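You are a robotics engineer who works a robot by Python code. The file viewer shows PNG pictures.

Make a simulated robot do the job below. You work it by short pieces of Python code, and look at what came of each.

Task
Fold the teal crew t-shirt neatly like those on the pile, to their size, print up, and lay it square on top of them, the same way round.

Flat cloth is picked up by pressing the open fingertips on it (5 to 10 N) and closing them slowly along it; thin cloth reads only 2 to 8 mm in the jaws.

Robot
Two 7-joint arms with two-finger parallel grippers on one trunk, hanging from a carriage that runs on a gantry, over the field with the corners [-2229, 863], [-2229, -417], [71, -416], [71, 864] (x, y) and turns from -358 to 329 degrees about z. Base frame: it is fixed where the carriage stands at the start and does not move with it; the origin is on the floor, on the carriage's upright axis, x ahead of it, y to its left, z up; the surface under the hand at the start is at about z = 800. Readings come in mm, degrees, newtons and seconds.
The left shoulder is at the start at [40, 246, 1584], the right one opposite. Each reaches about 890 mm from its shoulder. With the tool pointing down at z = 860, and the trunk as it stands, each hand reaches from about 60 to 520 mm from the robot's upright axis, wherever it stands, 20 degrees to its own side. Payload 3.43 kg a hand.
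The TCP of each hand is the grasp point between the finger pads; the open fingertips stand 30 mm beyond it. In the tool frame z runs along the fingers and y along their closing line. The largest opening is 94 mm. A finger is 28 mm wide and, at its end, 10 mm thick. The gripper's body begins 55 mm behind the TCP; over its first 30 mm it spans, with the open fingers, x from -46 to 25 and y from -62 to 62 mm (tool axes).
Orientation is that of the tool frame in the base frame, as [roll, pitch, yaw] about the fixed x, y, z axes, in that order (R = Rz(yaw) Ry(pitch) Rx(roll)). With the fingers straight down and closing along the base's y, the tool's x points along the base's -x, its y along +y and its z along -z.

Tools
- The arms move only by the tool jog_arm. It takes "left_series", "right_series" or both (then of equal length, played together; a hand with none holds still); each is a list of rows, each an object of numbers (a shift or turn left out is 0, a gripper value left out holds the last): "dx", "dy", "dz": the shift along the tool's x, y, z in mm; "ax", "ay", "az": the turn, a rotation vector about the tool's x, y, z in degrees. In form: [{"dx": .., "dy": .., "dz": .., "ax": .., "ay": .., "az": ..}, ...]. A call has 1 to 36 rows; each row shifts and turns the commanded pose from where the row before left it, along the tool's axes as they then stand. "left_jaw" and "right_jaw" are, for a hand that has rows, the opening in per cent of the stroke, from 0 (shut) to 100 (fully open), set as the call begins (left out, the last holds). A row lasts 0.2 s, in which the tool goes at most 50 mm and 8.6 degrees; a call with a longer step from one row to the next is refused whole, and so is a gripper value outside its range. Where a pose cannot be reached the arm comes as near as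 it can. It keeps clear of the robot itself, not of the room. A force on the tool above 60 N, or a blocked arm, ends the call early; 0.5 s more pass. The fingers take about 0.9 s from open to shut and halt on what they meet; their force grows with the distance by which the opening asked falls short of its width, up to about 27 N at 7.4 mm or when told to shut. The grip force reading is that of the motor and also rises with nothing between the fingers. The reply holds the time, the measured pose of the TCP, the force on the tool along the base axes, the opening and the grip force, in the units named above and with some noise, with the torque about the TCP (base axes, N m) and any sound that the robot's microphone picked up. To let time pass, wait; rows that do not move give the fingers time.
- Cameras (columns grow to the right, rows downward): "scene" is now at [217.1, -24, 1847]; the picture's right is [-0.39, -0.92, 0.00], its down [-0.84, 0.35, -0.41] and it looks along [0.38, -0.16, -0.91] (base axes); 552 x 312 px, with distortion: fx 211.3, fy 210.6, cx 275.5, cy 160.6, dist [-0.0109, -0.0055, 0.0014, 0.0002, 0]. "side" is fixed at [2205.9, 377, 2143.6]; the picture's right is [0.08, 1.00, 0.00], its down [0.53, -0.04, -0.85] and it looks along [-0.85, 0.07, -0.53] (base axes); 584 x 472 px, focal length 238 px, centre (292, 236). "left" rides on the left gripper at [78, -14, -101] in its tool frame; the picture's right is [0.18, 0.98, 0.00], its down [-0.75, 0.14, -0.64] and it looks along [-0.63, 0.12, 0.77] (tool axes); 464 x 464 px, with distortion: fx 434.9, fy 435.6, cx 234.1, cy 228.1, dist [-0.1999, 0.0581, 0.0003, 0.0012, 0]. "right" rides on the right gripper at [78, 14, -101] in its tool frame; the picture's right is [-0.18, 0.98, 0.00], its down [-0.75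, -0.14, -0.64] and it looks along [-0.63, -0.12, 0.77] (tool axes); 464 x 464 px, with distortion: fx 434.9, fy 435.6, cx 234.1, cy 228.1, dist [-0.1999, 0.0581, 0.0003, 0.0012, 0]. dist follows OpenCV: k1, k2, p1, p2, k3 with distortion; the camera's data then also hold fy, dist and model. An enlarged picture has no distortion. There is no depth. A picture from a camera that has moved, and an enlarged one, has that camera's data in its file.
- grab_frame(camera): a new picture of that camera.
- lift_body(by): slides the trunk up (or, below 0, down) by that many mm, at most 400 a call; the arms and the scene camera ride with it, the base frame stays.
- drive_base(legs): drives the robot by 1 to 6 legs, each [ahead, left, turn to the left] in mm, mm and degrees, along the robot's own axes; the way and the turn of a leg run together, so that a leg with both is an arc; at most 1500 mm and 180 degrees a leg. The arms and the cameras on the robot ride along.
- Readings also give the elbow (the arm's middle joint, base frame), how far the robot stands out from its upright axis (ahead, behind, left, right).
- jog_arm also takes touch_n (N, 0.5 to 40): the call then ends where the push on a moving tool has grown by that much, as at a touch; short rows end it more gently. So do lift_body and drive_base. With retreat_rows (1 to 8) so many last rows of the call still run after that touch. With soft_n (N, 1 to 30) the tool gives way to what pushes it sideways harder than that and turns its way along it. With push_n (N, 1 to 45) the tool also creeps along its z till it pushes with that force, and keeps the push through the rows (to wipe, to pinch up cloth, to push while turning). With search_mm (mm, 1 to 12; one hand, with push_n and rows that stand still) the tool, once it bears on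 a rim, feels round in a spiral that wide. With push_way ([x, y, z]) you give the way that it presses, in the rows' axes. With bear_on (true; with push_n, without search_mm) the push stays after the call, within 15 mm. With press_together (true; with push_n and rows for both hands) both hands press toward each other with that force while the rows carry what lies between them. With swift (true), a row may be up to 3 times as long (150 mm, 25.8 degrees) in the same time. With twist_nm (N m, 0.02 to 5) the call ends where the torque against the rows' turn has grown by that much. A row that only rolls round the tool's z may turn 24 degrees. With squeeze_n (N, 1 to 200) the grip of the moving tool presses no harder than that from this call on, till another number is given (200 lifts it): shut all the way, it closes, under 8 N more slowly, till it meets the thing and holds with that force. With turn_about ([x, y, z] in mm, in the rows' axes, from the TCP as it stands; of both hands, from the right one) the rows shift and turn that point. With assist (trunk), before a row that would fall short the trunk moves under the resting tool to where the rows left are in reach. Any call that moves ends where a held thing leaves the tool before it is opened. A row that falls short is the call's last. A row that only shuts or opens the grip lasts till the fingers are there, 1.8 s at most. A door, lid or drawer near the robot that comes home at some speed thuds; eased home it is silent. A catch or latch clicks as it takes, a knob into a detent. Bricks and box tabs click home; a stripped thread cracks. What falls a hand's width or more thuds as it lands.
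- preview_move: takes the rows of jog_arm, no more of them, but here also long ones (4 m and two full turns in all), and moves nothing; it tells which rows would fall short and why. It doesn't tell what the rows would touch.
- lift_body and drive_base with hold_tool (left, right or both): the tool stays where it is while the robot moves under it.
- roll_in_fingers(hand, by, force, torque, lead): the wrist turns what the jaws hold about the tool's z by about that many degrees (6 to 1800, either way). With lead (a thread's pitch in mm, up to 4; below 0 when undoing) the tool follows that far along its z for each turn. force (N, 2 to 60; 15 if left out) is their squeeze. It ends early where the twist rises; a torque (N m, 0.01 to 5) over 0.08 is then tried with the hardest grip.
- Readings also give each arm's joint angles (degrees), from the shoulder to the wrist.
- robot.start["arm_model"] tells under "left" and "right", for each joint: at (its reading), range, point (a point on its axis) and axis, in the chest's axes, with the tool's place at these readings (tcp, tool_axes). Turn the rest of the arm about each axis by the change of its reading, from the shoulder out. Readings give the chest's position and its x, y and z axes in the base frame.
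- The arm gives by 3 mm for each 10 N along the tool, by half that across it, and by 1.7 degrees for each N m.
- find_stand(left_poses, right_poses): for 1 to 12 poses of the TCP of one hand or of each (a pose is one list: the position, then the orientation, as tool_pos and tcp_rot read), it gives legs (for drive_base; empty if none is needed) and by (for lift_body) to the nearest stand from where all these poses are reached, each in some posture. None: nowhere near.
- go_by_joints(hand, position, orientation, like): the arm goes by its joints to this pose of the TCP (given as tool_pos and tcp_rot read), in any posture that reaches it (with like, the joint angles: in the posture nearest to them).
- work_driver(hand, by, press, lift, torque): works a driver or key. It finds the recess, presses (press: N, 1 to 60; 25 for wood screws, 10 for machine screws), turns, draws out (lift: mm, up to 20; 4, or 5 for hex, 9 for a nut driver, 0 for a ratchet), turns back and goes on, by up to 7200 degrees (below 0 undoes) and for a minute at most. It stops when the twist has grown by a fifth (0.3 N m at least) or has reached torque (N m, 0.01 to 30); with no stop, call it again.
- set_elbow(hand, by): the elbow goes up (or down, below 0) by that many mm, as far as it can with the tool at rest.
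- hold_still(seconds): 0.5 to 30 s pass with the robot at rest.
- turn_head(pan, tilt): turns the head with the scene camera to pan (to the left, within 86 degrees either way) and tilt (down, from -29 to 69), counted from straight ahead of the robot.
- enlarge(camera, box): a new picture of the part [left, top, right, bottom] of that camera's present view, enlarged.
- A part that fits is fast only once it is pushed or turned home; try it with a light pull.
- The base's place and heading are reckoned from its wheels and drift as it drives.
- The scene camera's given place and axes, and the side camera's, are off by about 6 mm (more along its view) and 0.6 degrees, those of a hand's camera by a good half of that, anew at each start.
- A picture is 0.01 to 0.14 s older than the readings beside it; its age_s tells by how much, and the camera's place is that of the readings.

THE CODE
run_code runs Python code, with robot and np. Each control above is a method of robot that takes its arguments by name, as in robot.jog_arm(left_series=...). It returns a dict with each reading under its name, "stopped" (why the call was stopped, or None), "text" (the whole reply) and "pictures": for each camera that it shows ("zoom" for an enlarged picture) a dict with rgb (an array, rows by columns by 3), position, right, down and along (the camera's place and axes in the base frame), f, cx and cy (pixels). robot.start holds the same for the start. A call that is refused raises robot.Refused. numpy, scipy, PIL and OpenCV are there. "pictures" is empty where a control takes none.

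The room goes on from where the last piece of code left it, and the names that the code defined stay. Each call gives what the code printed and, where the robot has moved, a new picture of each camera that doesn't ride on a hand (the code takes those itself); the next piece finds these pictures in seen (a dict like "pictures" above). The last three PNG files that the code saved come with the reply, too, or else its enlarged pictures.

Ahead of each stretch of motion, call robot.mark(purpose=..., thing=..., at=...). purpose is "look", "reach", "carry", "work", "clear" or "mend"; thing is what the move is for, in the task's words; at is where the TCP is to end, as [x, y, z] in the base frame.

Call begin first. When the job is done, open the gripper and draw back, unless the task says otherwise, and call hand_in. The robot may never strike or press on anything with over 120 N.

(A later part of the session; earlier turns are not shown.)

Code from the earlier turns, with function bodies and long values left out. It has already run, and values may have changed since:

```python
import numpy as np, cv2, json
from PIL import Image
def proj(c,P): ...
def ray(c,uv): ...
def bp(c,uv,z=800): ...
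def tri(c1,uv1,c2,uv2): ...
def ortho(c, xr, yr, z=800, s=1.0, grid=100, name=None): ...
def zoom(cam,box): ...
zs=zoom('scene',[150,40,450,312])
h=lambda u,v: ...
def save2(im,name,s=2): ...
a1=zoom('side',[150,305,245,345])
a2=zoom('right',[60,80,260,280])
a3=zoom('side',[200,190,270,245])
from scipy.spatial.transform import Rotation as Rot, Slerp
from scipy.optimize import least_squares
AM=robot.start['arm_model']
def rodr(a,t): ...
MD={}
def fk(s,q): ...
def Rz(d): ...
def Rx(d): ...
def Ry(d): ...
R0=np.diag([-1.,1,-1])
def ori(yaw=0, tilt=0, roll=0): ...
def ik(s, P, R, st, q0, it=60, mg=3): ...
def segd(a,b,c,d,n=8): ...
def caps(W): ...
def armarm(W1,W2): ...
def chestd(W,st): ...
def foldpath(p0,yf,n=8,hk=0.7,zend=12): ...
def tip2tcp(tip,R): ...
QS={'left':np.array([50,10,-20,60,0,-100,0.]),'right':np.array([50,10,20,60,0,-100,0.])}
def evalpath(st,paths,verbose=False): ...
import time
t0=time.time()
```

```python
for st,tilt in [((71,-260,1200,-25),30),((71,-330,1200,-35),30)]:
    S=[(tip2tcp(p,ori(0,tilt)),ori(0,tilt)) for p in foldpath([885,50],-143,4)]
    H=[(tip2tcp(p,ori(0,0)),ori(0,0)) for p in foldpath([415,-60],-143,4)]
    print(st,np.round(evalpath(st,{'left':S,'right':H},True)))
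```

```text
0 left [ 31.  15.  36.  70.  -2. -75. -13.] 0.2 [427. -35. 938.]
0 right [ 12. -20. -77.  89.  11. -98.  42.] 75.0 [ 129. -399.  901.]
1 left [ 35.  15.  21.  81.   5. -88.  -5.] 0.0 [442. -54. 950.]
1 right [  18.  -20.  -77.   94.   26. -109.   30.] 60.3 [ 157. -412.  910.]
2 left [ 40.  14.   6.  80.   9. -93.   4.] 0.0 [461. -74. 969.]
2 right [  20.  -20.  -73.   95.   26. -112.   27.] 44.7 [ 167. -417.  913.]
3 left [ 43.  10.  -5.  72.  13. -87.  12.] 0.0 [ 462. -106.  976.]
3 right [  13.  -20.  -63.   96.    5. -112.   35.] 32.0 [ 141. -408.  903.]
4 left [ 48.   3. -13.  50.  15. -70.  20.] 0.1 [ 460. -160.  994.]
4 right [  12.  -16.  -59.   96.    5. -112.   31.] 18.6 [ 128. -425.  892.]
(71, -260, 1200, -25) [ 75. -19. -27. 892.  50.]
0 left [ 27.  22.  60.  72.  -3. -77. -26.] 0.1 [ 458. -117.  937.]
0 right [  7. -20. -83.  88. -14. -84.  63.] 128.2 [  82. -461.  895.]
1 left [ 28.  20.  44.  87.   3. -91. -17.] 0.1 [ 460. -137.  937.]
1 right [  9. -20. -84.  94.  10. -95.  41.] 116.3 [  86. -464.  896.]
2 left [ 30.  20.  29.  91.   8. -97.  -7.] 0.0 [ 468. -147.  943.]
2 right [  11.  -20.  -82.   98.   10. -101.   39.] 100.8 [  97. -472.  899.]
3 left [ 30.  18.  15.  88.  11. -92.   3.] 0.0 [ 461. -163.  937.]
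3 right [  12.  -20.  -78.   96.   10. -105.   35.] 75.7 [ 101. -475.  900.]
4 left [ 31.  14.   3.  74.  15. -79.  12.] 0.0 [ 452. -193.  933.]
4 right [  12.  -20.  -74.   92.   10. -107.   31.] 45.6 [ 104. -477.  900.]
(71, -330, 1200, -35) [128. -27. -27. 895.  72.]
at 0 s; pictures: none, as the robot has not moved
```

```python
def ik2(s,P,R,st,q0,mg=4,wq=0.02,ezmin=980):
    C=Rz(st[3]); p=C.T@(np.asarray(P,float)-np.array(st[:3])); Rc=C.T@R
    m=MD[s]; lo=m['rg'][:,0]+mg; hi=m['rg'][:,1]-mg; lo[3]=20
    q0=np.clip(q0,lo+.1,hi-.1); u=np.linspace(0,1,5)[:,None]
    def f(q):
        t,Rt,pts,axs=fk(s,q)
        Pp=np.vstack([pts[2]+(pts[3]-pts[2])*u,pts[3]+(pts[5]-pts[3])*u])
        d=np.linalg.norm(np.maximum(np.abs(Pp-[0,0,-15])-[90,165,145],0),axis=1)
        lim=np.maximum(0,12-np.minimum(q-lo,hi-q))
        return np.r_[p-t,200*Rot.from_matrix(Rc@Rt.T).as_rotvec(),0.3*np.maximum(0,60-d),0.1*max(0,ezmin-(pts[3][2]+st[2])),0.15*lim,wq*(q-q0)]
    r=least_squares(f,q0,bounds=(lo,hi),max_nfev=40,xtol=1e-4,ftol=1e-4)
    t,Rt,pts,axs=fk(s,r.x)
    return r.x,np.linalg.norm(r.fun[:6]),(C@np.vstack([pts,t]).T).T+np.array(st[:3])
SEED={'left':[np.array([50,10,-20,60,0,-100,0.]),np.array([50,20,-60,70,40,-70,0.])],'right':[np.array([50,10,20,60,0,-100,0.]),np.array([50,20,60,70,-40,-70,0.])]}
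for s in ('left','right'):
    for q in SEED[s]: print(s,fk(s,q)[0].round(),fk(s,q)[1][:,2].round(2),fk(s,q)[2][3].round())
```

```text
left [ 696.  297. -297.] [ 0.16  0.35 -0.92] [ 316.  294. -193.]
left [ 742.  251. -270.] [ 0.75  0.5  -0.43] [ 301.  337. -199.]
right [ 677. -436. -282.] [ 0.22  0.08 -0.97] [ 313. -316. -191.]
right [ 617. -700. -166.] [ 0.84 -0.17 -0.51] [ 287. -388. -187.]
at 0 s; pictures: none, as the robot has not moved
```

```python
SEED={s:[np.array([50,10,-20,60,0,-100,0.]),np.array([55,10,-70,80,-50,-60,0.]),np.array([55,0,-70,80,50,-100,0.])] for s in ('left','right')}
def evalpath2(st,paths,verbose=False,sts=None):
    out={}
    for s in paths:
        best=None
        for sd in SEED[s]:
            q=sd.copy(); Ws=[]; es=[]; qs=[]
            for i,(P,R) in enumerate(paths[s]):
                q,e,W=ik2(s,P,R,st if sts is None else sts[i],q); Ws.append(W); es.append(e); qs.append(q)
                if e>30 and not verbose: break
            sc=max(es)
            if best is None or sc<best[0]-1: best=(sc,Ws,es,qs)
            if sc<2: break
        out[s]=best
        if verbose:
            for W,e,q in zip(*best[1:]): print(s,q.round(0),round(e,1),W[3].round(0))
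        elif best[0]>30: return (best[0],0,0,0,0)
    err=max(o[0] for o in out.values())
    aa=min(armarm(a_,b_) for a_,b_ in zip(out['left'][1],out['right'][1])) if len(out)==2 else 999
    ch=min(chestd(W,st if sts is None else sts[i]) for o in out.values() for i,W in enumerate(o[1]))
    ez=min(W[3][2] for o in out.values() for W in o[1]); el=min(q[3] for o in out.values() for q in o[3])
    return err,aa,ch,ez,el
t0=time.time()
for hd in (-15,-25,-35):
  for yc in (-200,-140,-80,-20):
    for z in (1200,1300):
        st=(71,yc,z,hd); tilt=30
        S=[(tip2tcp(p,ori(0,tilt)),ori(0,tilt)) for p in foldpath([880,50],-143,2)]
        H=[(tip2tcp(p,ori(0,0)),ori(0,0)) for p in foldpath([415,-60],-143,2)]
        r1=evalpath2(st,{'left':S}); r2=evalpath2(st,{'right':H})
        print(st,np.round(r1,0)[[0,2,3,4]],np.round(r2,0)[[0,2,3,4]])
print(time.time()-t0)
```

```text
(71, -200, 1200, -15) [ 20.  31. 978.  20.] [51.  0.  0.  0.]
(71, -200, 1300, -15) [50.  0.  0.  0.] [ 13. -23. 972.  77.]
(71, -140, 1200, -15) [47.  0.  0.  0.] [57.  0.  0.  0.]
(71, -140, 1300, -15) [76.  0.  0.  0.] [  7.  -9. 968.  83.]
(71, -80, 1200, -15) [76.  0.  0.  0.] [60.  0.  0.  0.]
(71, -80, 1300, -15) [105.   0.   0.   0.] [ 11.  11. 965.  90.]
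(71, -20, 1200, -15) [107.   0.   0.   0.] [62.  0.  0.  0.]
(71, -20, 1300, -15) [136.   0.   0.   0.] [ 12.  30. 962.  96.]
(71, -200, 1200, -25) [  0.  35. 977.  30.] [45.  0.  0.  0.]
(71, -200, 1300, -25) [  15.   44. 1025.   20.] [35.  0.  0.  0.]
(71, -140, 1200, -25) [ 12.  40. 978.  20.] [52.  0.  0.  0.]
(71, -140, 1300, -25) [41.  0.  0.  0.] [  4. -24. 973.  77.]
(71, -80, 1200, -25) [41.  0.  0.  0.] [56.  0.  0.  0.]
(71, -80, 1300, -25) [70.  0.  0.  0.] [  6.  -6. 969.  85.]
(71, -20, 1200, -25) [72.  0.  0.  0.] [59.  0.  0.  0.]
(71, -20, 1300, -25) [101.   0.   0.   0.] [  9.  10. 967.  90.]
(71, -200, 1200, -35) [  0.  24. 977.  43.] [65.  0.  0.  0.]
(71, -200, 1300, -35) [   0.   52. 1004.   39.] [53.  0.  0.  0.]
(71, -140, 1200, -35) [  0.  24. 977.  27.] [36.  0.  0.  0.]
(71, -140, 1300, -35) [   7.   53. 1001.   20.] [ 25. -24. 983.  78.]
(71, -80, 1200, -35) [  7.  49. 978.  20.] [51.  0.  0.  0.]
(71, -80, 1300, -35) [36.  0.  0.  0.] [  3. -21. 979.  79.]
(71, -20, 1200, -35) [38.  0.  0.  0.] [54.  0.  0.  0.]
(71, -20, 1300, -35) [66.  0.  0.  0.] [  4.  -7. 974.  84.]
10.198821544647217
at 0 s; pictures: none, as the robot has not moved
```

```python
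def solve(s,P,R,st,ezmin=950):
    best=None
    for sd in SEED[s]:
        q,e,W=ik2(s,P,R,st,sd,ezmin=ezmin,wq=0.005)
        rg=MD[s]['rg']; lm=np.minimum(q-rg[:,0],rg[:,1]-q); lm[3]=min(lm[3],q[3]-10)
        sc=e-0.1*min(lm.min(),15)-0.05*min(chestd(W,st),20)
        if best is None or sc<best[0]: best=(sc,q,e,W,lm.min(),chestd(W,st))
    return best[1:]
# hard pose of the right fold: left hand on right cuff, right hand on right hem corner
Rs=ori(-32,33); Rh=ori(0,0)
for hd in (-15,-25,-35,-45):
  for yc in (-417,-360):
    for z in (1250,1320,1380):
        st=(71,yc,z,hd)
        q1,e1,W1,l1,c1=solve('left',tip2tcp([885,-612,803],Rs),Rs,st)
        q2,e2,W2,l2,c2=solve('right',tip2tcp([415,-500,803],Rh),Rh,st)
        print(st,'S',round(e1),q1.round(0),round(c1),'| H',round(e2),q2.round(0),round(l2),round(c2),W2[3].round(),'aa',round(armarm(W1,W2)))
```

```text
(71, -417, 1250, -15) S 49 [ 57. -13.  -7.  20.  -0. -39.  -2.] 25 | H 4 [   3.   -3.  -39.  108.   -0. -111.   24.] 4 27 [  96. -643.  914.] aa 51
(71, -417, 1320, -15) S 75 [ 52. -13.  -8.  20.  -0. -33.  -2.] 23 | H 0 [   2.   -1.  -40.   99.    3. -101.   22.] 14 31 [  87. -650.  983.] aa 59
(71, -417, 1380, -15) S 103 [ 48. -12.  -9.  20.  -0. -28.  -3.] 23 | H 0 [  2.  -1. -41.  90.  11. -92.  16.] 22 31 [  86. -648. 1043.] aa 70
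(71, -360, 1250, -15) S 74 [ 57. -16. -12.  20.  -0. -37.   4.] 20 | H 6 [   0.   -0.  -31.  112.   -0. -111.   16.] 4 34 [  79. -598.  912.] aa 73
(71, -360, 1320, -15) S 101 [ 52. -15. -14.  20.   0. -31.   4.] 19 | H 0 [  -1.    1.  -32.  103.    2. -102.   15.] 13 38 [  70. -603.  981.] aa 77
(71, -360, 1380, -15) S 128 [ 48. -14. -16.  20.  -0. -27.   5.] 20 | H 0 [ -1.   1. -33.  94.   8. -92.  10.] 23 38 [  68. -603. 1041.] aa 86
(71, -417, 1250, -25) S 12 [ 58.  -5.  -2.  20.  -0. -43.  -2.] 39 | H 1 [   9.   -6.  -49.  100.    9. -111.   15.] 4 16 [  95. -637.  923.] aa 53
(71, -417, 1320, -25) S 39 [ 52.  -5.  -2.  20.  -0. -35.  -2.] 37 | H 0 [   8.   -5.  -52.   91.   20. -101.    7.] 14 19 [  86. -639.  991.] aa 65
(71, -417, 1380, -25) S 67 [ 48.  -4.  -2.  20.   0. -29.  -3.] 35 | H 0 [  6.  -6. -45.  83.  -5. -91.  25.] 17 16 [  78. -630. 1049.] aa 77
(71, -360, 1250, -25) S 38 [ 58.  -8.  -8.  20.  -0. -40.   4.] 34 | H 2 [   6.   -5.  -38.  104.    0. -111.   14.] 4 20 [  76. -582.  918.] aa 75
(71, -360, 1320, -25) S 64 [ 52.  -7.  -8.  20.   0. -33.   4.] 33 | H 0 [   4.   -3.  -39.   95.    2. -101.   12.] 14 25 [  65. -587.  986.] aa 82
(71, -360, 1380, -25) S 92 [ 48.  -7.  -9.  20.  -0. -28.   5.] 32 | H 0 [  4.  -3. -40.  86.   5. -91.  10.] 20 24 [  64. -585. 1046.] aa 92
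(71, -417, 1250, -35) S 0 [ 45.   5.   1.  43.  -6. -55.   5.] 51 | H 1 [  18.   -9.  -64.   92.   35. -111.   -4.] 4 4 [ 103. -640.  940.] aa 44
(71, -417, 1320, -35) S 4 [ 51.   4.   5.  20.   0. -38.  -4.] 50 | H 1 [ 10. -10. -56.  85.  15. -99.   7.] 13 1 [  72. -613.  999.] aa 70
(71, -417, 1380, -35) S 33 [ 47.   3.   6.  20.  -0. -31.  -4.] 48 | H 1 [  9. -11. -50.  75. -13. -89.  29.] 12 1 [  73. -613. 1059.] aa 83
(71, -360, 1250, -35) S 2 [ 58.   1.  -2.  20.   0. -44.   4.] 48 | H 0 [  15.   -6.  -55.   95.   26. -111.   -5.] 4 14 [  84. -595.  932.] aa 75
(71, -360, 1320, -35) S 29 [ 52.   1.  -2.  20.   0. -36.   4.] 46 | H 0 [  11.   -7.  -52.   87.   25. -100.   -8.] 15 11 [  68. -577.  996.] aa 86
(71, -360, 1380, -35) S 57 [ 47.   1.  -2.  20.  -0. -30.   5.] 45 | H 0 [  9.  -8. -43.  78. -14. -90.  22.] 15 9 [  62. -570. 1055.] aa 96
(71, -417, 1250, -45) S 0 [ 33.  11.  13.  60.  -7. -62.   4.] 58 | H 3 [  17.  -16.  -68.   85.   32. -109.   -8.] 6 -15 [  84. -609.  949.] aa 36
(71, -417, 1320, -45) S 0 [ 39.  25. -18.  42. -25. -40.  44.] 83 | H 3 [ 10. -16. -59.  78.   4. -97.  11.] 7 -14 [  60. -588. 1009.] aa 108
(71, -417, 1380, -45) S 1 [ 45.  11.  16.  20.  -0. -33.  -7.] 60 | H 3 [ 41. -19. -81.  51. -72. -51. 102.] 4 5 [ 169. -666. 1148.] aa 89
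(71, -360, 1250, -45) S 0 [ 45.  21. -16.  45. -27. -50.  44.] 78 | H 1 [  22.  -12.  -67.   85.   46. -111.  -23.] 4 -2 [  88. -585.  952.] aa 119
(71, -360, 1320, -45) S 0 [ 46.   9.   6.  28.  -0. -42.   3.] 58 | H 2 [ 11. -13. -53.  81.   8. -97.   1.] 10 -6 [  54. -548. 1006.] aa 78
(71, -360, 1380, -45) S 23 [ 46.   9.   7.  20.   0. -31.   3.] 57 | H 0 [ 47. -14. -85.  53. -73. -42. 104.] 9 18 [ 172. -647. 1162.] aa 98
at 0 s; pictures: none, as the robot has not moved
```

```python
from scipy.interpolate import PchipInterpolator, CubicSpline
S={'r':robot.start}
def keep(r,show=True):
    S['r']=r
    if show:
        print('stopped:',r['stopped'],'t',r.get('clock'),'base',r.get('robot x, y, heading'),'chest',r.get('chest position'))
        for s in ('left','right'):
            P,R=pose(s); print(' ',s,'tip',(P+30*R[:,2]).round(1),'rot',r[s+'_tcp_rot'],'F',r[s+'_ft_force'],'w',r[s+'_grip_width'],'g',r[s+'_grasp_force'],'q',np.round(r[s+'_joint angles']),'el',r[s+'_elbow'])
    return r
def pose(s):
    r=S['r']; return np.array(r[s+'_tool_pos'],float),Rot.from_euler('xyz',r[s+'_tcp_rot'],degrees=True).as_matrix()
def tip(s):
    P,R=pose(s); return P+30*R[:,2]
def stance():
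    r=S['r']; c=r['chest position']; ax=np.array(r['chest axes']); return (c[0],c[1],c[2],np.degrees(np.arctan2(ax[0][1],ax[0][0])))
def torows(s,poses):
    P,R=pose(s); rows=[]
    for P2,R2 in poses:
        d=R.T@(P2-P); a=np.degrees(Rot.from_matrix(R.T@R2).as_rotvec())
        rows.append(dict(dx=float(d[0]),dy=float(d[1]),dz=float(d[2]),ax=float(a[0]),ay=float(a[1]),az=float(a[2]))); P,R=P2,R2
    return rows
def ease(n,k=0.25):
    t=(np.arange(n)+.5)/n; v=np.minimum(1,np.minimum(t,1-t)/k+0.12); return np.cumsum(v)/v.sum()
def curve(s,wps,n,us=None):
    # wps: (tip,R) after the present pose; smooth curve through them
    P,R=pose(s); T=[P+30*R[:,2]]+[np.asarray(w[0],float) for w in wps]; Rs=[R]+[w[1] for w in wps]
    if us is None:
        L=[np.linalg.norm(T[i+1]-T[i])+200*Rot.from_matrix(Rs[i].T@Rs[i+1]).magnitude()+1e-3 for i in range(len(T)-1)]
        us=np.r_[0,np.cumsum(L)]/np.sum(L)
    f=PchipInterpolator(us,np.array(T)); sl=Slerp(us,Rot.from_matrix(np.array(Rs)))
    out=[]
    for u in np.clip(ease(n),0,us[-1]):
        Ru=sl(u).as_matrix(); out.append((f(u)-30*Ru[:,2],Ru))
    return out
def maxstep(rows): return max(np.linalg.norm([r['dx'],r['dy'],r['dz']]) for r in rows),max(np.linalg.norm([r['ax'],r['ay'],r['az']]) for r in rows)
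def plan(wp,vmax=45,amax=8,us=None,nmin=2):
    for n in range(nmin,37):
        rows={s:torows(s,curve(s,w,n,us)) for s,w in wp.items()}
        if all(maxstep(r)[0]<=vmax and maxstep(r)[1]<=amax for r in rows.values()): break
    return {s+'_series':r for s,r in rows.items()}
def prev(k): 
    t=robot.preview_move(**k)['text']; print('rows',len(next(iter(k.values()))),t); return t
def drive_to(x,y,hd,**kw):
    st=stance(); d=Rz(st[3]).T@np.array([x-st[0],y-st[1],0]); 
    return robot.drive_base(legs=[[float(d[0]),float(d[1]),float(hd-st[3])]],**kw)
robot.mark(purpose='reach',thing='teal crew t-shirt (hem)',at=[545,-500,830])
r=keep(drive_to(66,-280,0)); print(r['text'])
r=keep(robot.lift_body(by=-180))
```

```text
stopped: None t 2.2 base [67.7, -280.9, 0.4] chest [66.3, -278.4, 1584.3]
  left tip [ 528.9 -260.7 1112. ] rot [180.0, 0.1, -179.9] F [0.6, -0.5, 0.2] w 94.0 g 0.1 q [  15.   -6.  -32.   89.   12. -105.   21.] el [220.0, -83.0, 1268.0]
  right tip [ 512.8 -647.  1058. ] rot [179.9, 0.0, -179.9] F [-0.9, 0.5, 1.9] w 94.0 g 0.2 q [  5.   2.  17.  94.  -0. -99. -17.] el [167.0, -542.0, 1250.0]
clock: 2.2
left_tool_pos: [528.8, -260.7, 1142.0]
left_tcp_rot: [180.0, 0.1, -179.9]
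left_ft_force: [0.6, -0.5, 0.2]
left_wrist_torque: [0.07, 0.0, 0.09]
left_grip_width: 94.0
left_grasp_force: 0.1
left_joint angles: [15.4, -6.0, -31.6, 88.9, 11.5, -105.3, 20.9]
left_elbow: [220.0, -83.0, 1268.0]
right_tool_pos: [512.8, -647.1, 1088.0]
right_tcp_rot: [179.9, 0.0, -179.9]
right_ft_force: [-0.9, 0.5, 1.9]
right_wrist_torque: [-0.08, -0.2, 0.03]
right_grip_width: 94.0
right_grasp_force: 0.2
right_joint angles: [5.1, 1.5, 17.0, 94.1, -0.1, -99.4, -17.0]
right_elbow: [167.0, -542.0, 1250.0]
trunk travel left (down, up): [-737.0, 44.0]
robot x, y, heading: [67.7, -280.9, 0.4]
stands out: [510.0, 90.0, 310.0, 430.0]
chest position: [66.3, -278.4, 1584.3]
chest axes: [[1.0, 0.0029, 0.0], [-0.0029, 1.0, -0.0001], [0.0, 0.0001, 1.0]]
head pan, tilt: [-22.8, 65.9]
stopped: None t 5.0 base [67.8, -281.3, 0.4] chest [66.5, -278.8, 1404.5]
  left tip [ 529.2 -261.3  932.4] rot [180.0, 0.1, -179.9] F [-0.6, 0.4, -0.6] w 94.0 g 0.0 q [  15.   -6.  -32.   89.   12. -105.   20.] el [221.0, -84.0, 1088.0]
  right tip [ 512.9 -647.5  878.8] rot [180.0, 0.0, -179.9] F [-0.6, 0.1, -0.2] w 94.0 g 0.0 q [   5.    2.   17.   94.    0. -100.  -17.] el [167.0, -543.0, 1070.0]
at 5 s; pictures: scene, side
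```

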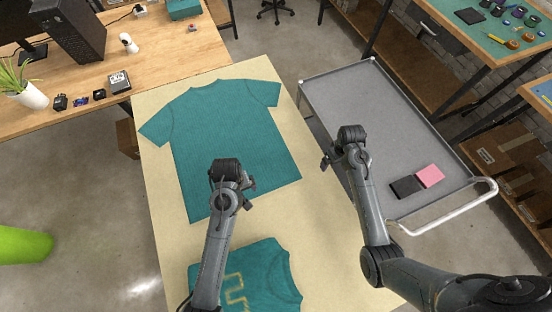

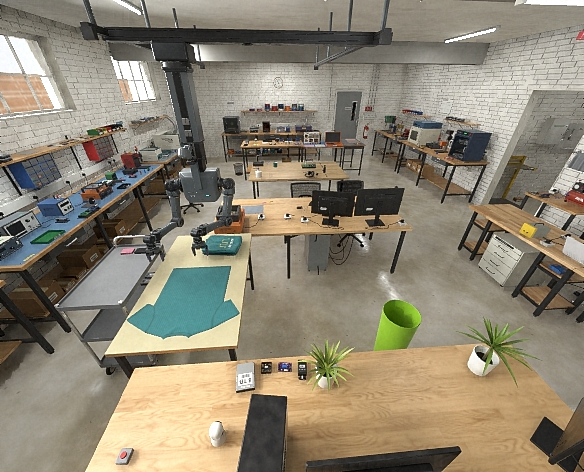

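```python
zs2=zoom('scene',[120,45,340,250]); SC=[zs,zs2]
k=plan({'left':[([546,-62,840],ori())],'right':[([546,-498,840],ori())]})
prev(k)
robot.mark(purpose='reach',thing='teal crew t-shirt (hem corners)',at=[546,-498,832])
r=keep(robot.jog_arm(**k,left_jaw=52,right_jaw=52))
def hands(name='h.png',s=1.3):
    L=robot.grab_frame(camera='left')['pictures']['left']; R=robot.grab_frame(camera='right')['pictures']['right']
    save2(np.hstack([L['rgb'],R['rgb']]),name,s); return L,R
L,Rr=hands()
o=np.hstack([ortho(L,(470,620),(-130,20),z=802,s=4,grid=10),ortho(Rr,(470,620),(-580,-430),z=802,s=4,grid=10)]); Image.fromarray(o).save('o1.png')
ortho(zs2,(300,1350),(-700,150),z=802,s=1,name='o2.png');
```

```text
rows 6 every row is in reach
stopped: None t 6.7 base [67.8, -281.3, 0.4] chest [66.4, -278.8, 1404.5]
  left tip [546.3 -61.8 839.6] rot [-179.9, 0.1, 180.0] F [-0.6, -1.1, -0.8] w 48.8 g 0.1 q [  8.  -1.  -5.  84.   5. -93.  -0.] el [185.0, -38.0, 1074.0]
  right tip [ 545.7 -497.   838.9] rot [-179.8, -0.1, -179.9] F [-0.6, -0.4, 0.4] w 48.6 g 0.0 q [  8.  -0.  -5.  85.   6. -93.  -1.] el [185.0, -521.0, 1073.0]
at 7 s; pictures: scene, side, h.png, o1.png, o2.png
```

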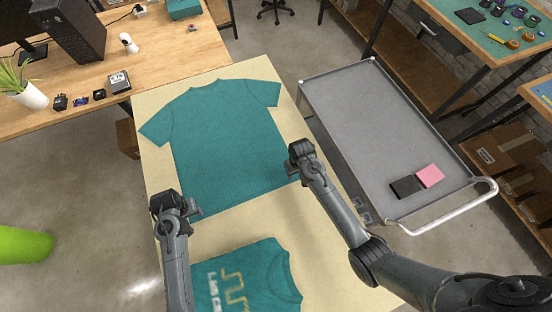

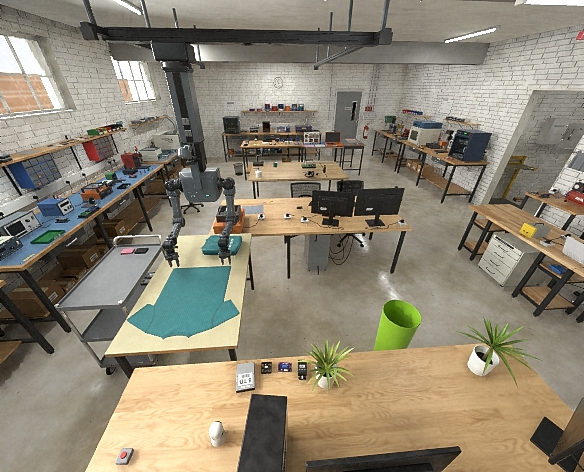

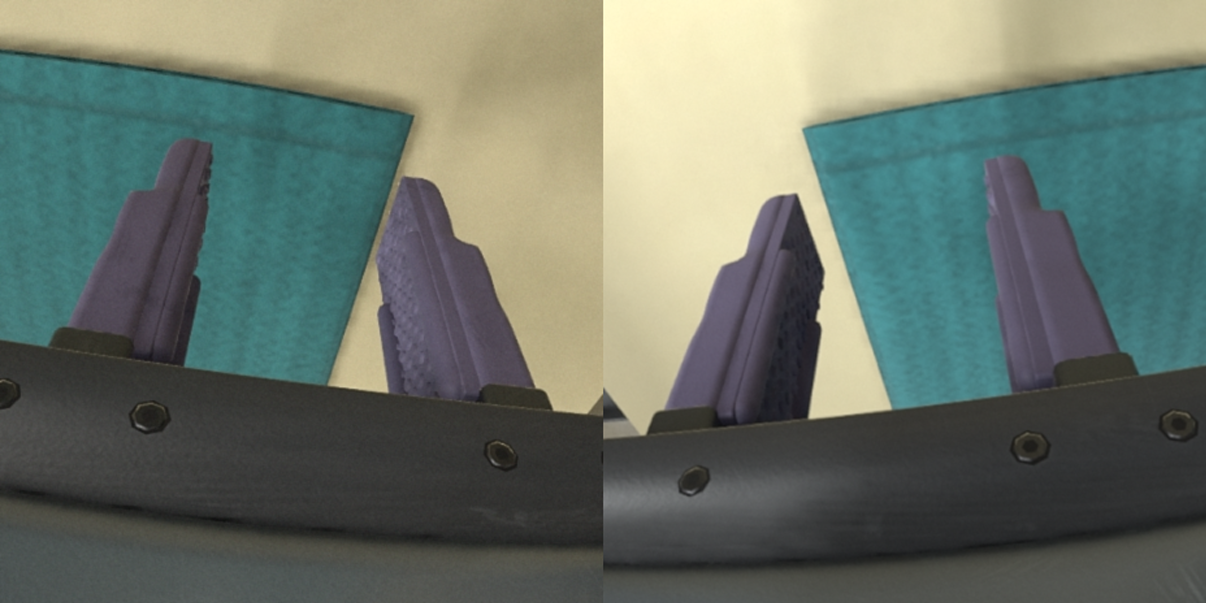

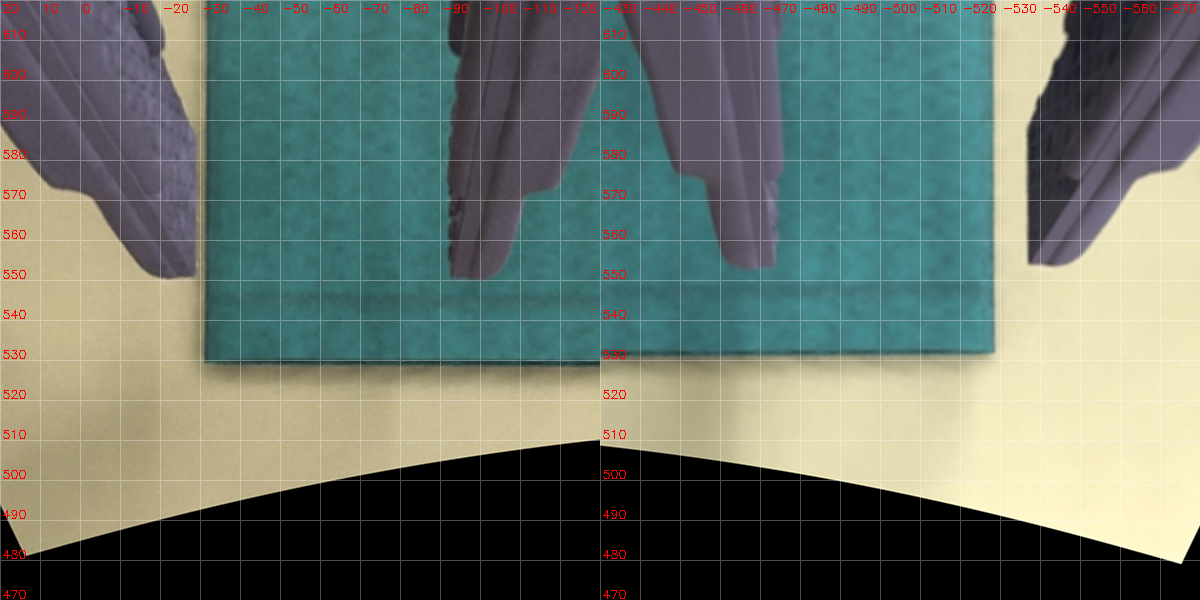

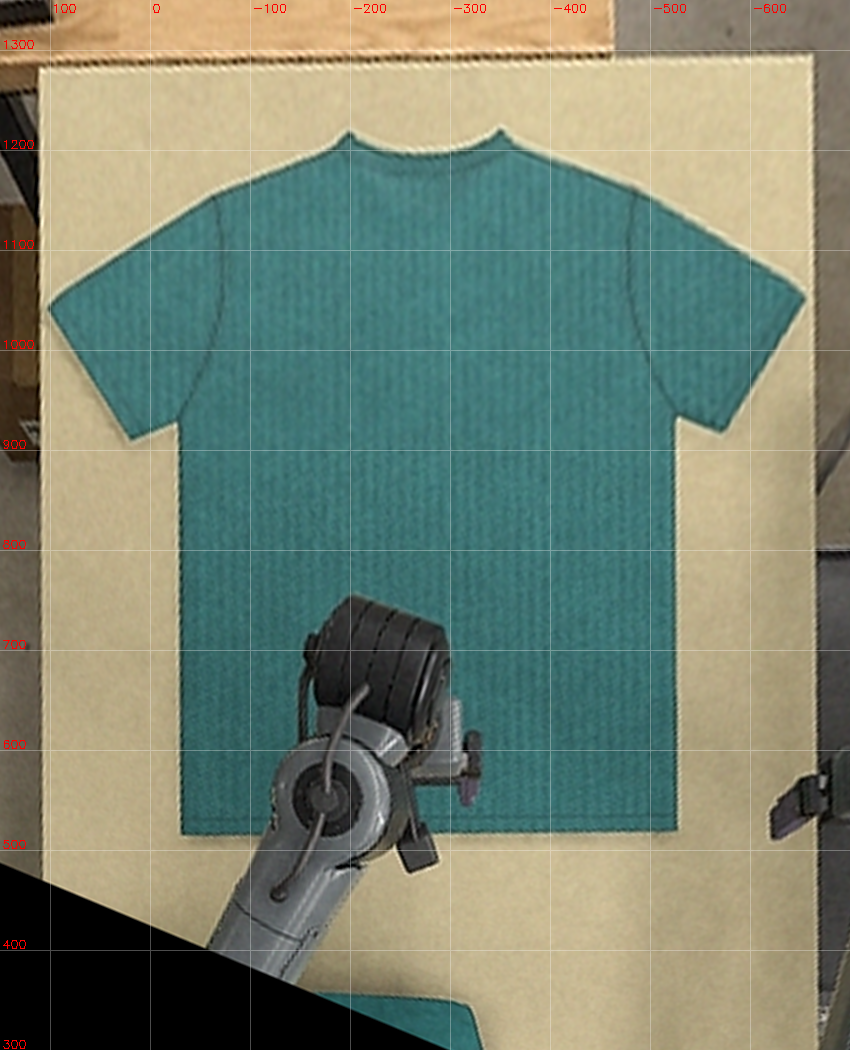

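```python
k=plan({'left':[([549,-61.5,807],ori())],'right':[([550,-497.5,807],ori())]},vmax=15)
r=keep(robot.jog_arm(**k))
still=lambda n:[{'dx':0.0} for _ in range(n)]
r=keep(robot.jog_arm(left_series=still(6),right_series=still(6),push_n=7)); print(r['text'][:300])
L,Rr=hands()
```

```text
stopped: None t 7.7 base [67.8, -281.3, 0.4] chest [66.4, -278.8, 1404.5]
  left tip [549.  -61.6 807.2] rot [180.0, 0.1, -179.9] F [-0.3, 0.6, -0.8] w 48.8 g 0.1 q [  9.  -1.  -4.  78.   5. -87.  -0.] el [190.0, -41.0, 1075.0]
  right tip [ 550.2 -498.3  807.5] rot [179.7, 0.1, -179.9] F [-0.8, 1.2, 2.2] w 48.6 g 0.0 q [  9.  -1.  -3.  78.   5. -87.  -1.] el [191.0, -516.0, 1075.0]
stopped: None t 9.0 base [67.8, -281.3, 0.4] chest [66.7, -278.7, 1404.6]
  left tip [549.7 -61.4 802.4] rot [-179.8, 0.1, -179.9] F [-1.9, 0.6, 6.9] w 48.6 g 0.1 q [  9.  -1.  -4.  77.   5. -86.  -1.] el [191.0, -41.0, 1075.0]
  right tip [ 551.2 -498.1  802.2] rot [179.6, 0.2, -179.9] F [-2.3, -0.2, 5.3] w 48.6 g 0.2 q [  9.  -1.  -3.  77.   5. -86.  -2.] el [192.0, -516.0, 1075.0]
clock: 9.0
left_tool_pos: [549.6, -61.3, 832.4]
left_tcp_rot: [-179.8, 0.1, -179.9]
left_ft_force: [-1.9, 0.6, 6.9]
left_mean force: [-1.24, 0.11, 4.58]
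left_wrist_torque: [-0.2, -0.08, 0.14]
left_grip_width: 48.6
left_grasp_force: 0.1
left_joint angles: [9.3, -1.2, -4.1, 77.2, 4.8, -86.4, -0.7]
lef
at 9 s; pictures: scene, side, h.png
```

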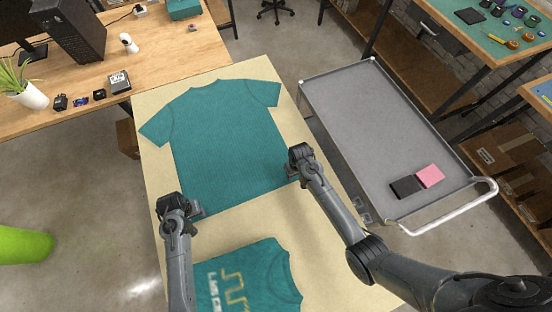

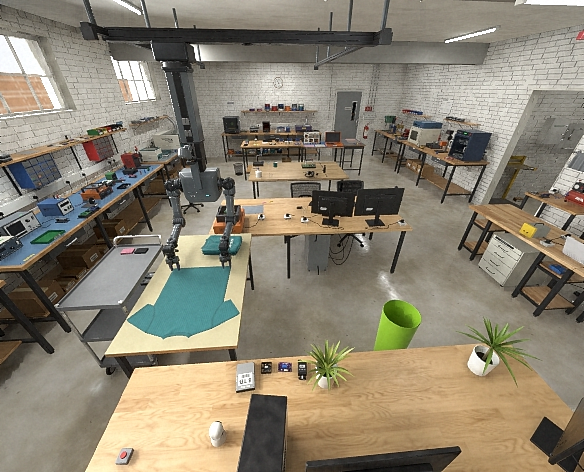

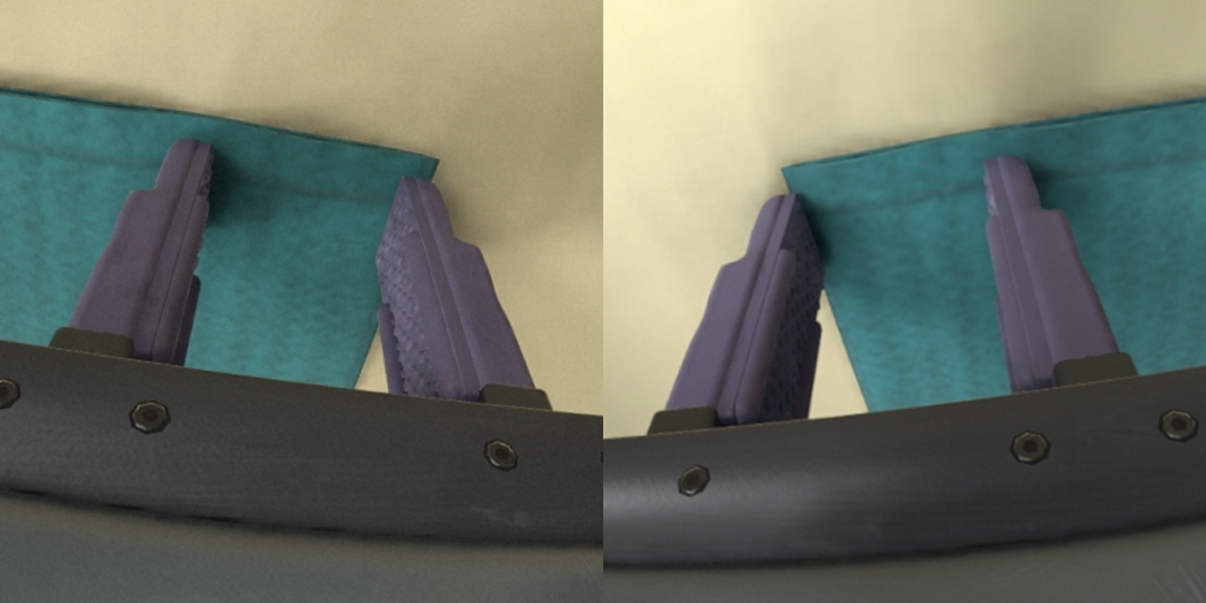

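```python
robot.mark(purpose='work',thing='teal crew t-shirt (pinch hem corners)',at=[550,-478,832])
n=6
r=keep(robot.jog_arm(left_series=[{'dy':-20/n}]*n,right_series=[{'dy':20/n}]*n,left_jaw=0,right_jaw=0,push_n=7,squeeze_n=7))
L,Rr=hands()
```

```text
stopped: None t 12.4 base [67.8, -281.3, 0.4] chest [67.2, -278.7, 1404.5]
  left tip [551.1 -81.6 802.4] rot [-179.9, 0.0, 179.9] F [-2.0, -0.9, 9.7] w 8.5 g 5.6 q [ 10.  -2.  -7.  76.   6. -86.   1.] el [194.0, -46.0, 1076.0]
  right tip [ 553.  -478.3  802.4] rot [179.5, 0.4, 179.7] F [1.2, 2.0, 7.4] w 6.0 g 7.2 q [ 10.  -2.  -6.  77.   6. -86.   0.] el [194.0, -511.0, 1076.0]
at 13 s; pictures: scene, side, h.png
```

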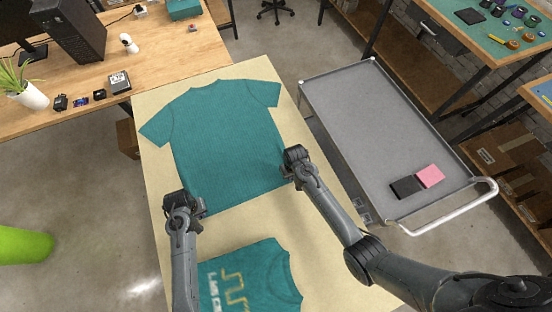

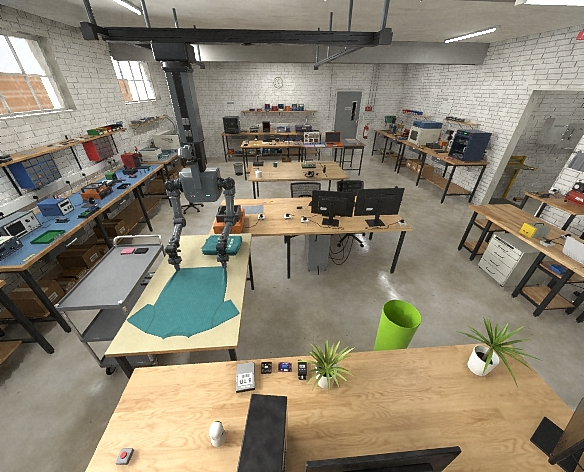

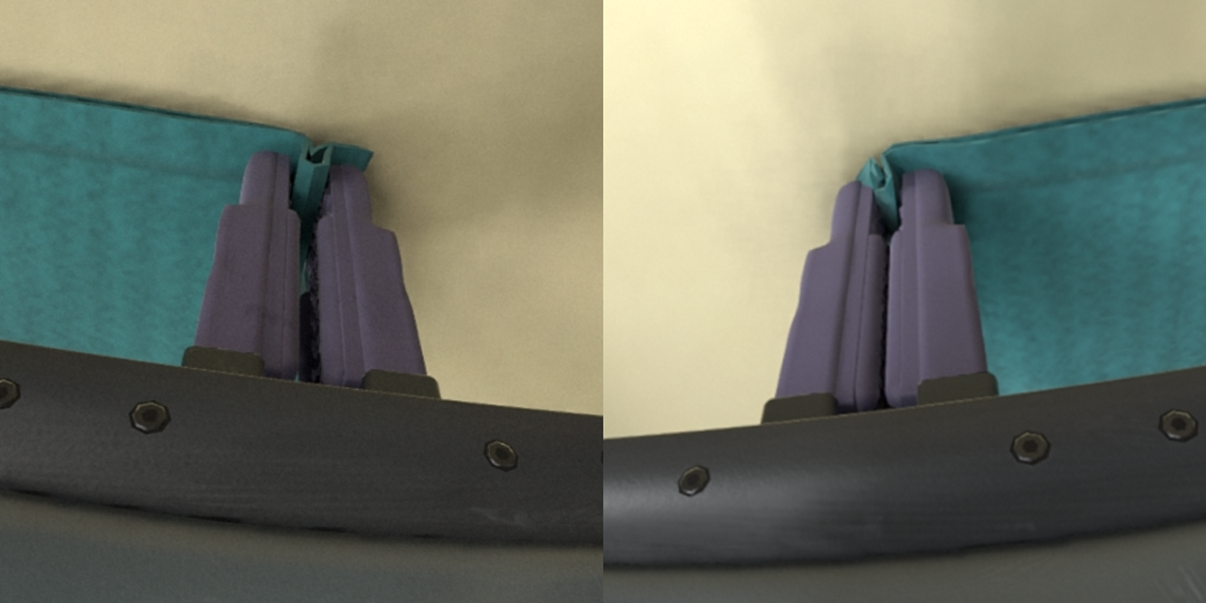

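```python
tl,tr=tip('left'),tip('right')
k=plan({'left':[([tl[0]-12,tl[1],812],ori()),([415,tl[1],812],ori())],'right':[([tr[0]-12,tr[1],812],ori()),([417,tr[1],812],ori())]},vmax=15)
k={a:still(2)+b for a,b in k.items()}
prev(k)
robot.mark(purpose='work',thing='teal crew t-shirt (slide into reach)',at=[417,-478,842])
r=keep(robot.jog_arm(**k,left_jaw=0,right_jaw=0,squeeze_n=25))
L,Rr=hands()
def sidev(name='s.png',box=(100,225,270,362)):
    z=zoom('side',box); save2(z['rgb'],name,2); return z
sv=sidev()
zz=zoom('scene',[120,60,340,270]); ortho(zz,(300,1200),(-700,150),z=802,s=1,name='o2.png');
```

```text
rows 16 every row is in reach
stopped: None t 16.3 base [67.8, -281.3, 0.4] chest [66.6, -278.8, 1404.5]
  left tip [412.6 -81.6 809. ] rot [-179.9, 0.0, 179.9] F [0.0, -0.4, -0.1] w 3.7 g 23.9 q [-13.   2. -10. 102.   8. -89.   3.] el [57.0, -25.0, 1068.0]
  right tip [ 414.9 -478.5  808.9] rot [180.0, -0.3, -179.8] F [1.0, -0.7, -0.2] w 4.2 g 27.0 q [-13.   2. -10. 102.   8. -89.   2.] el [60.0, -532.0, 1068.0]
at 16 s; pictures: scene, side, h.png, s.png, o2.png
```

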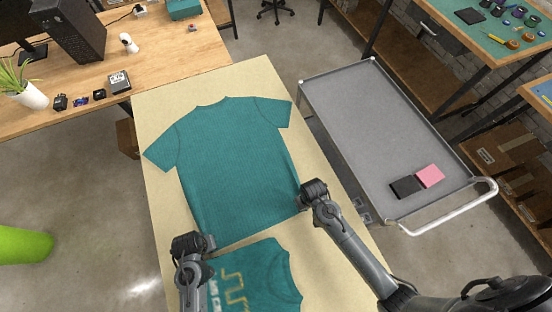

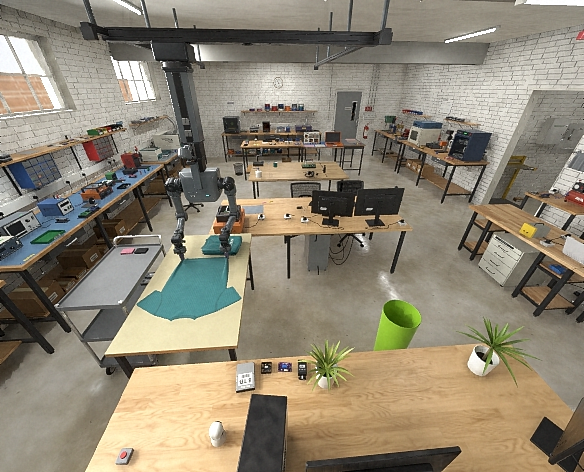

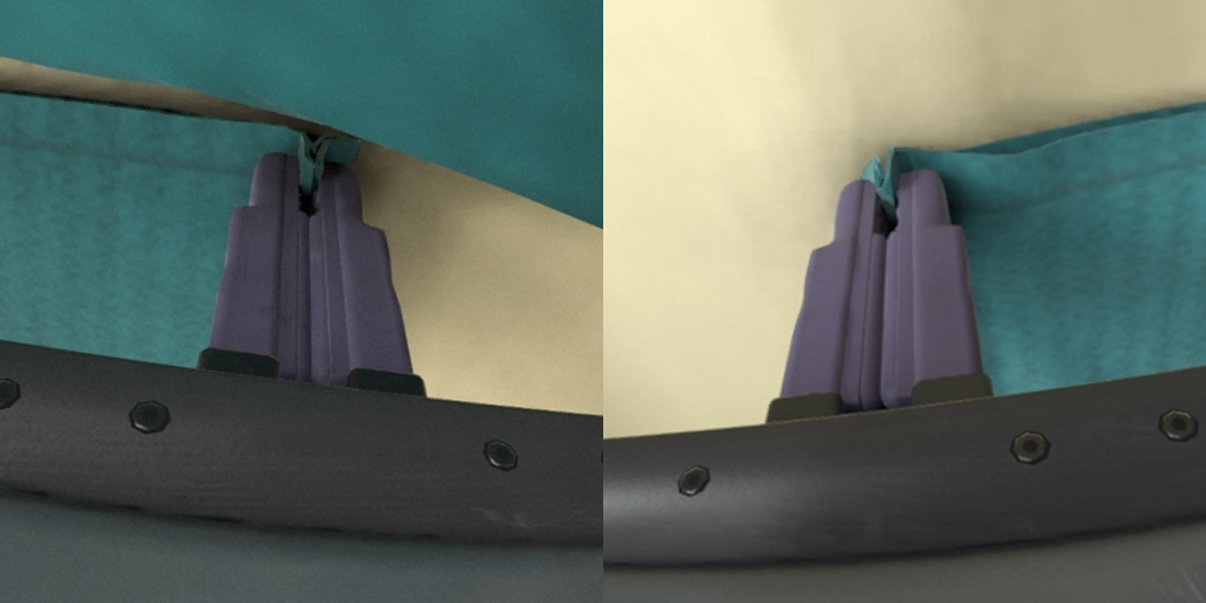

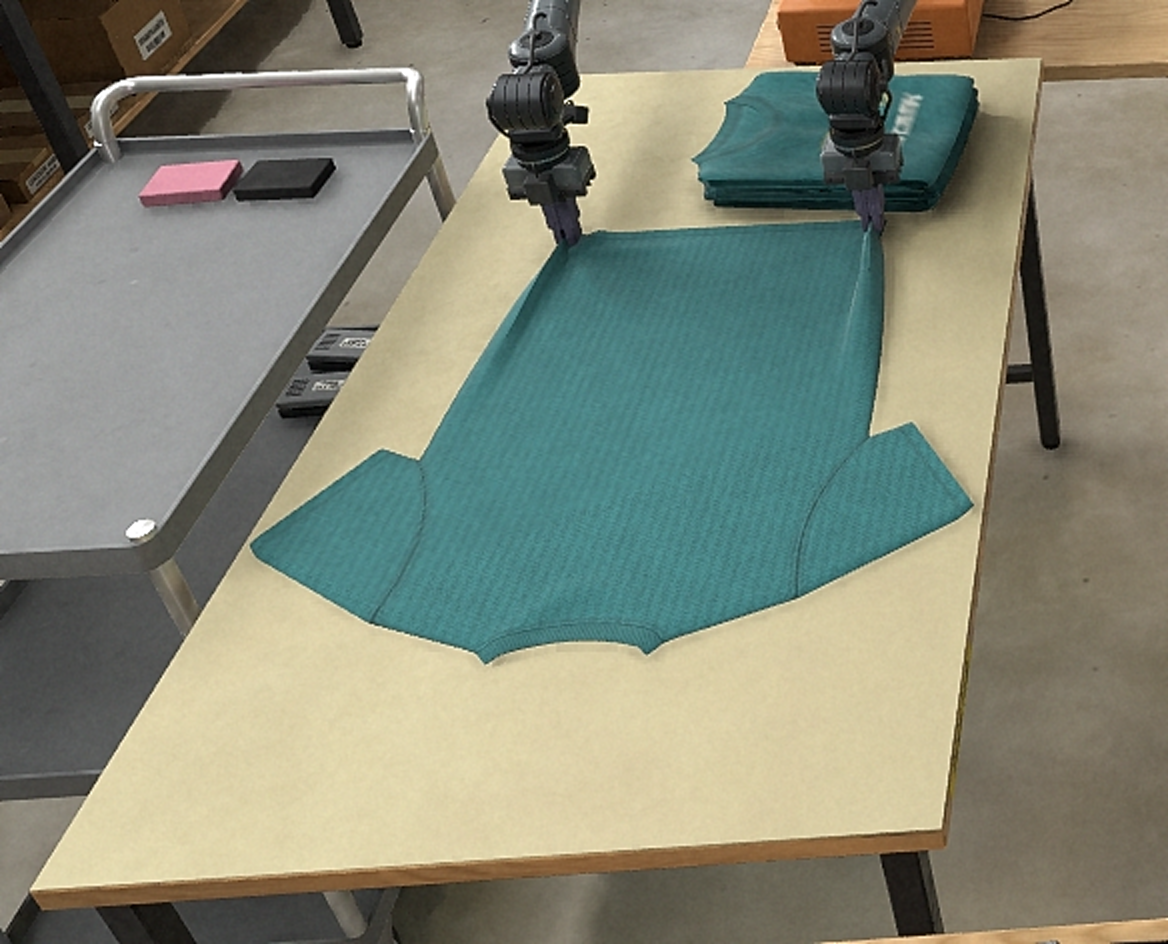

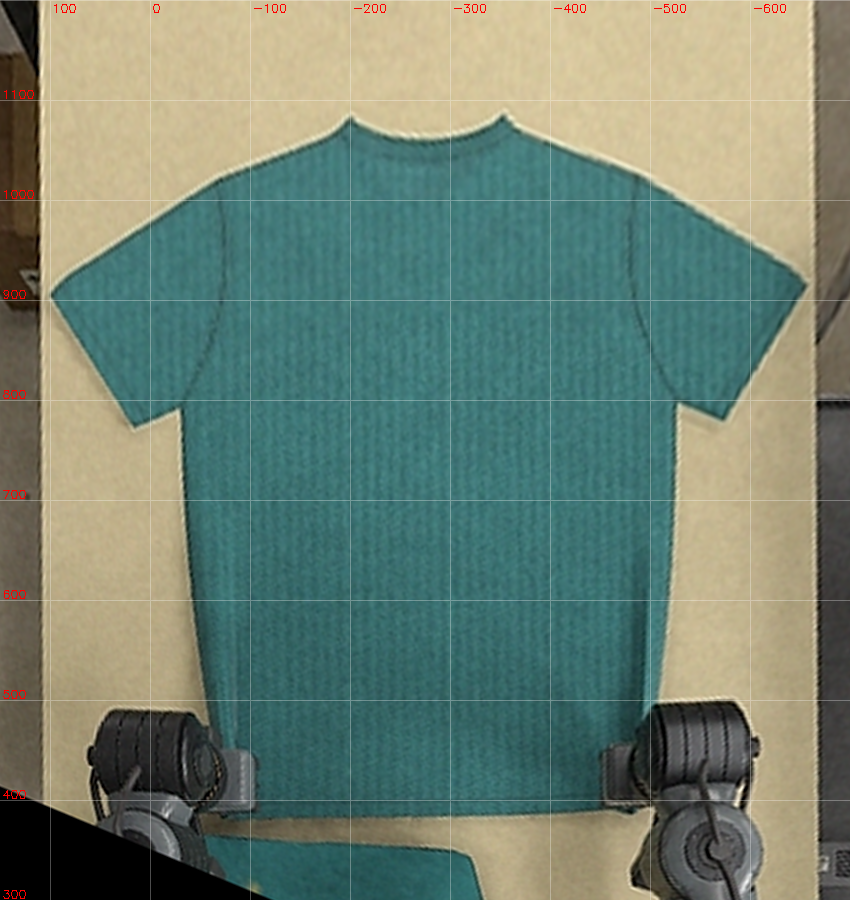

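```python
for hd in (-30,-35,-40):
  for z in (1250,1280,1310):
   for tl_ in (25,32):
        Rs=ori(-32,tl_); Rh=ori(0,0)
        st=(68,-413,z,hd)
        q1,e1,W1,l1,c1=solve('left',tip2tcp([890,-585,808],Rs),Rs,st)
        q2,e2,W2,l2,c2=solve('right',tip2tcp([415,-478,809],Rh),Rh,st)
        print(st,tl_,'S',round(e1),q1.round(0),round(c1),'| H',round(e2),q2.round(0),round(l2),round(c2),W2[3].round(),'aa',round(armarm(W1,W2)))
print(robot.find_stand(left_poses=[list(tip2tcp([890,-585,808],ori(-32,30)))+list(Rot.from_matrix(ori(-32,30)).as_euler('xyz',degrees=True))],right_poses=[[415,-478,839,180,0,180]])['text'])
```

```text
(68, -413, 1250, -30) 25 S 7 [ 59.   1.   3.  20.   0. -53.  -5.] 49 | H 1 [  14.   -9.  -58.   95.   22. -111.    8.] 4 6 [ 103. -628.  933.] aa 50
(68, -413, 1250, -30) 32 S 0 [ 52.   1.   3.  32.  -2. -52.  -4.] 46 | H 1 [  14.   -9.  -58.   95.   22. -111.    8.] 4 6 [ 103. -628.  933.] aa 35
(68, -413, 1280, -30) 25 S 16 [ 57.   1.   3.  20.   0. -50.  -5.] 48 | H 0 [  16.   -8.  -63.   90.   38. -108.   -3.] 7 8 [ 108. -635.  965.] aa 57
(68, -413, 1280, -30) 32 S 2 [ 56.   1.   5.  20.  -0. -44.  -6.] 47 | H 0 [  16.   -8.  -63.   90.   38. -108.   -3.] 7 8 [ 108. -635.  965.] aa 53
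(68, -413, 1310, -30) 25 S 26 [ 54.   1.   3.  20.   0. -46.  -5.] 47 | H 1 [  12.   -9.  -59.   87.   27. -102.    3.] 13 6 [  91. -620.  989.] aa 66
(68, -413, 1310, -30) 32 S 13 [ 53.   1.   5.  20.   0. -40.  -7.] 46 | H 1 [  12.   -9.  -59.   87.   27. -102.    3.] 13 6 [  91. -620.  989.] aa 61
(68, -413, 1250, -35) 25 S 0 [ 52.   6.   4.  33.  -6. -60.   1.] 55 | H 2 [  18.  -11.  -65.   91.   33. -111.   -1.] 4 -1 [ 105. -626.  942.] aa 39
(68, -413, 1250, -35) 32 S 0 [ 44.   4.   8.  45.  -2. -57.  -4.] 49 | H 2 [  18.  -11.  -65.   91.   33. -111.   -1.] 4 -1 [ 105. -626.  942.] aa 25
(68, -413, 1280, -35) 25 S 0 [ 55.   5.   6.  22.  -0. -53.  -5.] 55 | H 1 [  15.  -11.  -63.   88.   30. -106.   -1.] 9 -2 [  93. -617.  968.] aa 54
(68, -413, 1280, -35) 32 S 0 [ 46.   6.   5.  37.  -5. -51.  -0.] 52 | H 1 [  15.  -11.  -63.   88.   30. -106.   -1.] 9 -2 [  93. -617.  968.] aa 37
(68, -413, 1310, -35) 25 S 10 [ 54.   5.   7.  20.   0. -48.  -6.] 54 | H 1 [  11.  -12.  -58.   85.   16. -101.    8.] 11 -3 [  78. -605.  993.] aa 66
(68, -413, 1310, -35) 32 S 0 [ 49.   5.   8.  26.  -0. -44.  -7.] 51 | H 1 [  11.  -12.  -58.   85.   16. -101.    8.] 11 -3 [  78. -605.  993.] aa 50
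(68, -413, 1250, -40) 25 S 0 [ 44.  10.   9.  46.  -6. -66.   1.] 58 | H 2 [  20.  -14.  -70.   86.   42. -111.   -9.] 4 -10 [ 104. -618.  952.] aa 30
(68, -413, 1250, -40) 32 S 0 [ 38.   9.  10.  54.  -8. -61.   3.] 57 | H 2 [  20.  -14.  -70.   86.   42. -111.   -9.] 4 -10 [ 104. -618.  952.] aa 32
(68, -413, 1280, -40) 25 S 0 [ 45.  10.   8.  39.  -7. -60.   2.] 60 | H 2 [  13.  -14.  -63.   85.   20. -105.    4.] 9 -11 [  79. -598.  971.] aa 38
(68, -413, 1280, -40) 32 S 0 [ 44.  23. -17.  43. -31. -46.  43.] 79 | H 2 [  13.  -14.  -63.   85.   20. -105.    4.] 9 -11 [  79. -598.  971.] aa 95
(68, -413, 1310, -40) 25 S 0 [ 48.   9.  11.  29.  -1. -53.  -6.] 58 | H 2 [  11.  -15.  -59.   82.   11. -100.   10.] 8 -11 [  70. -591.  998.] aa 49
(68, -413, 1310, -40) 32 S 0 [ 45.  21. -19.  36. -26. -41.  39.] 77 | H 2 [  11.  -15.  -59.   82.   11. -100.   10.] 8 -11 [  70. -591.  998.] aa 94
legs: [[0.0, 0.0, -60.0]]
by: -300.0
at 16 s; pictures: scene, side
```

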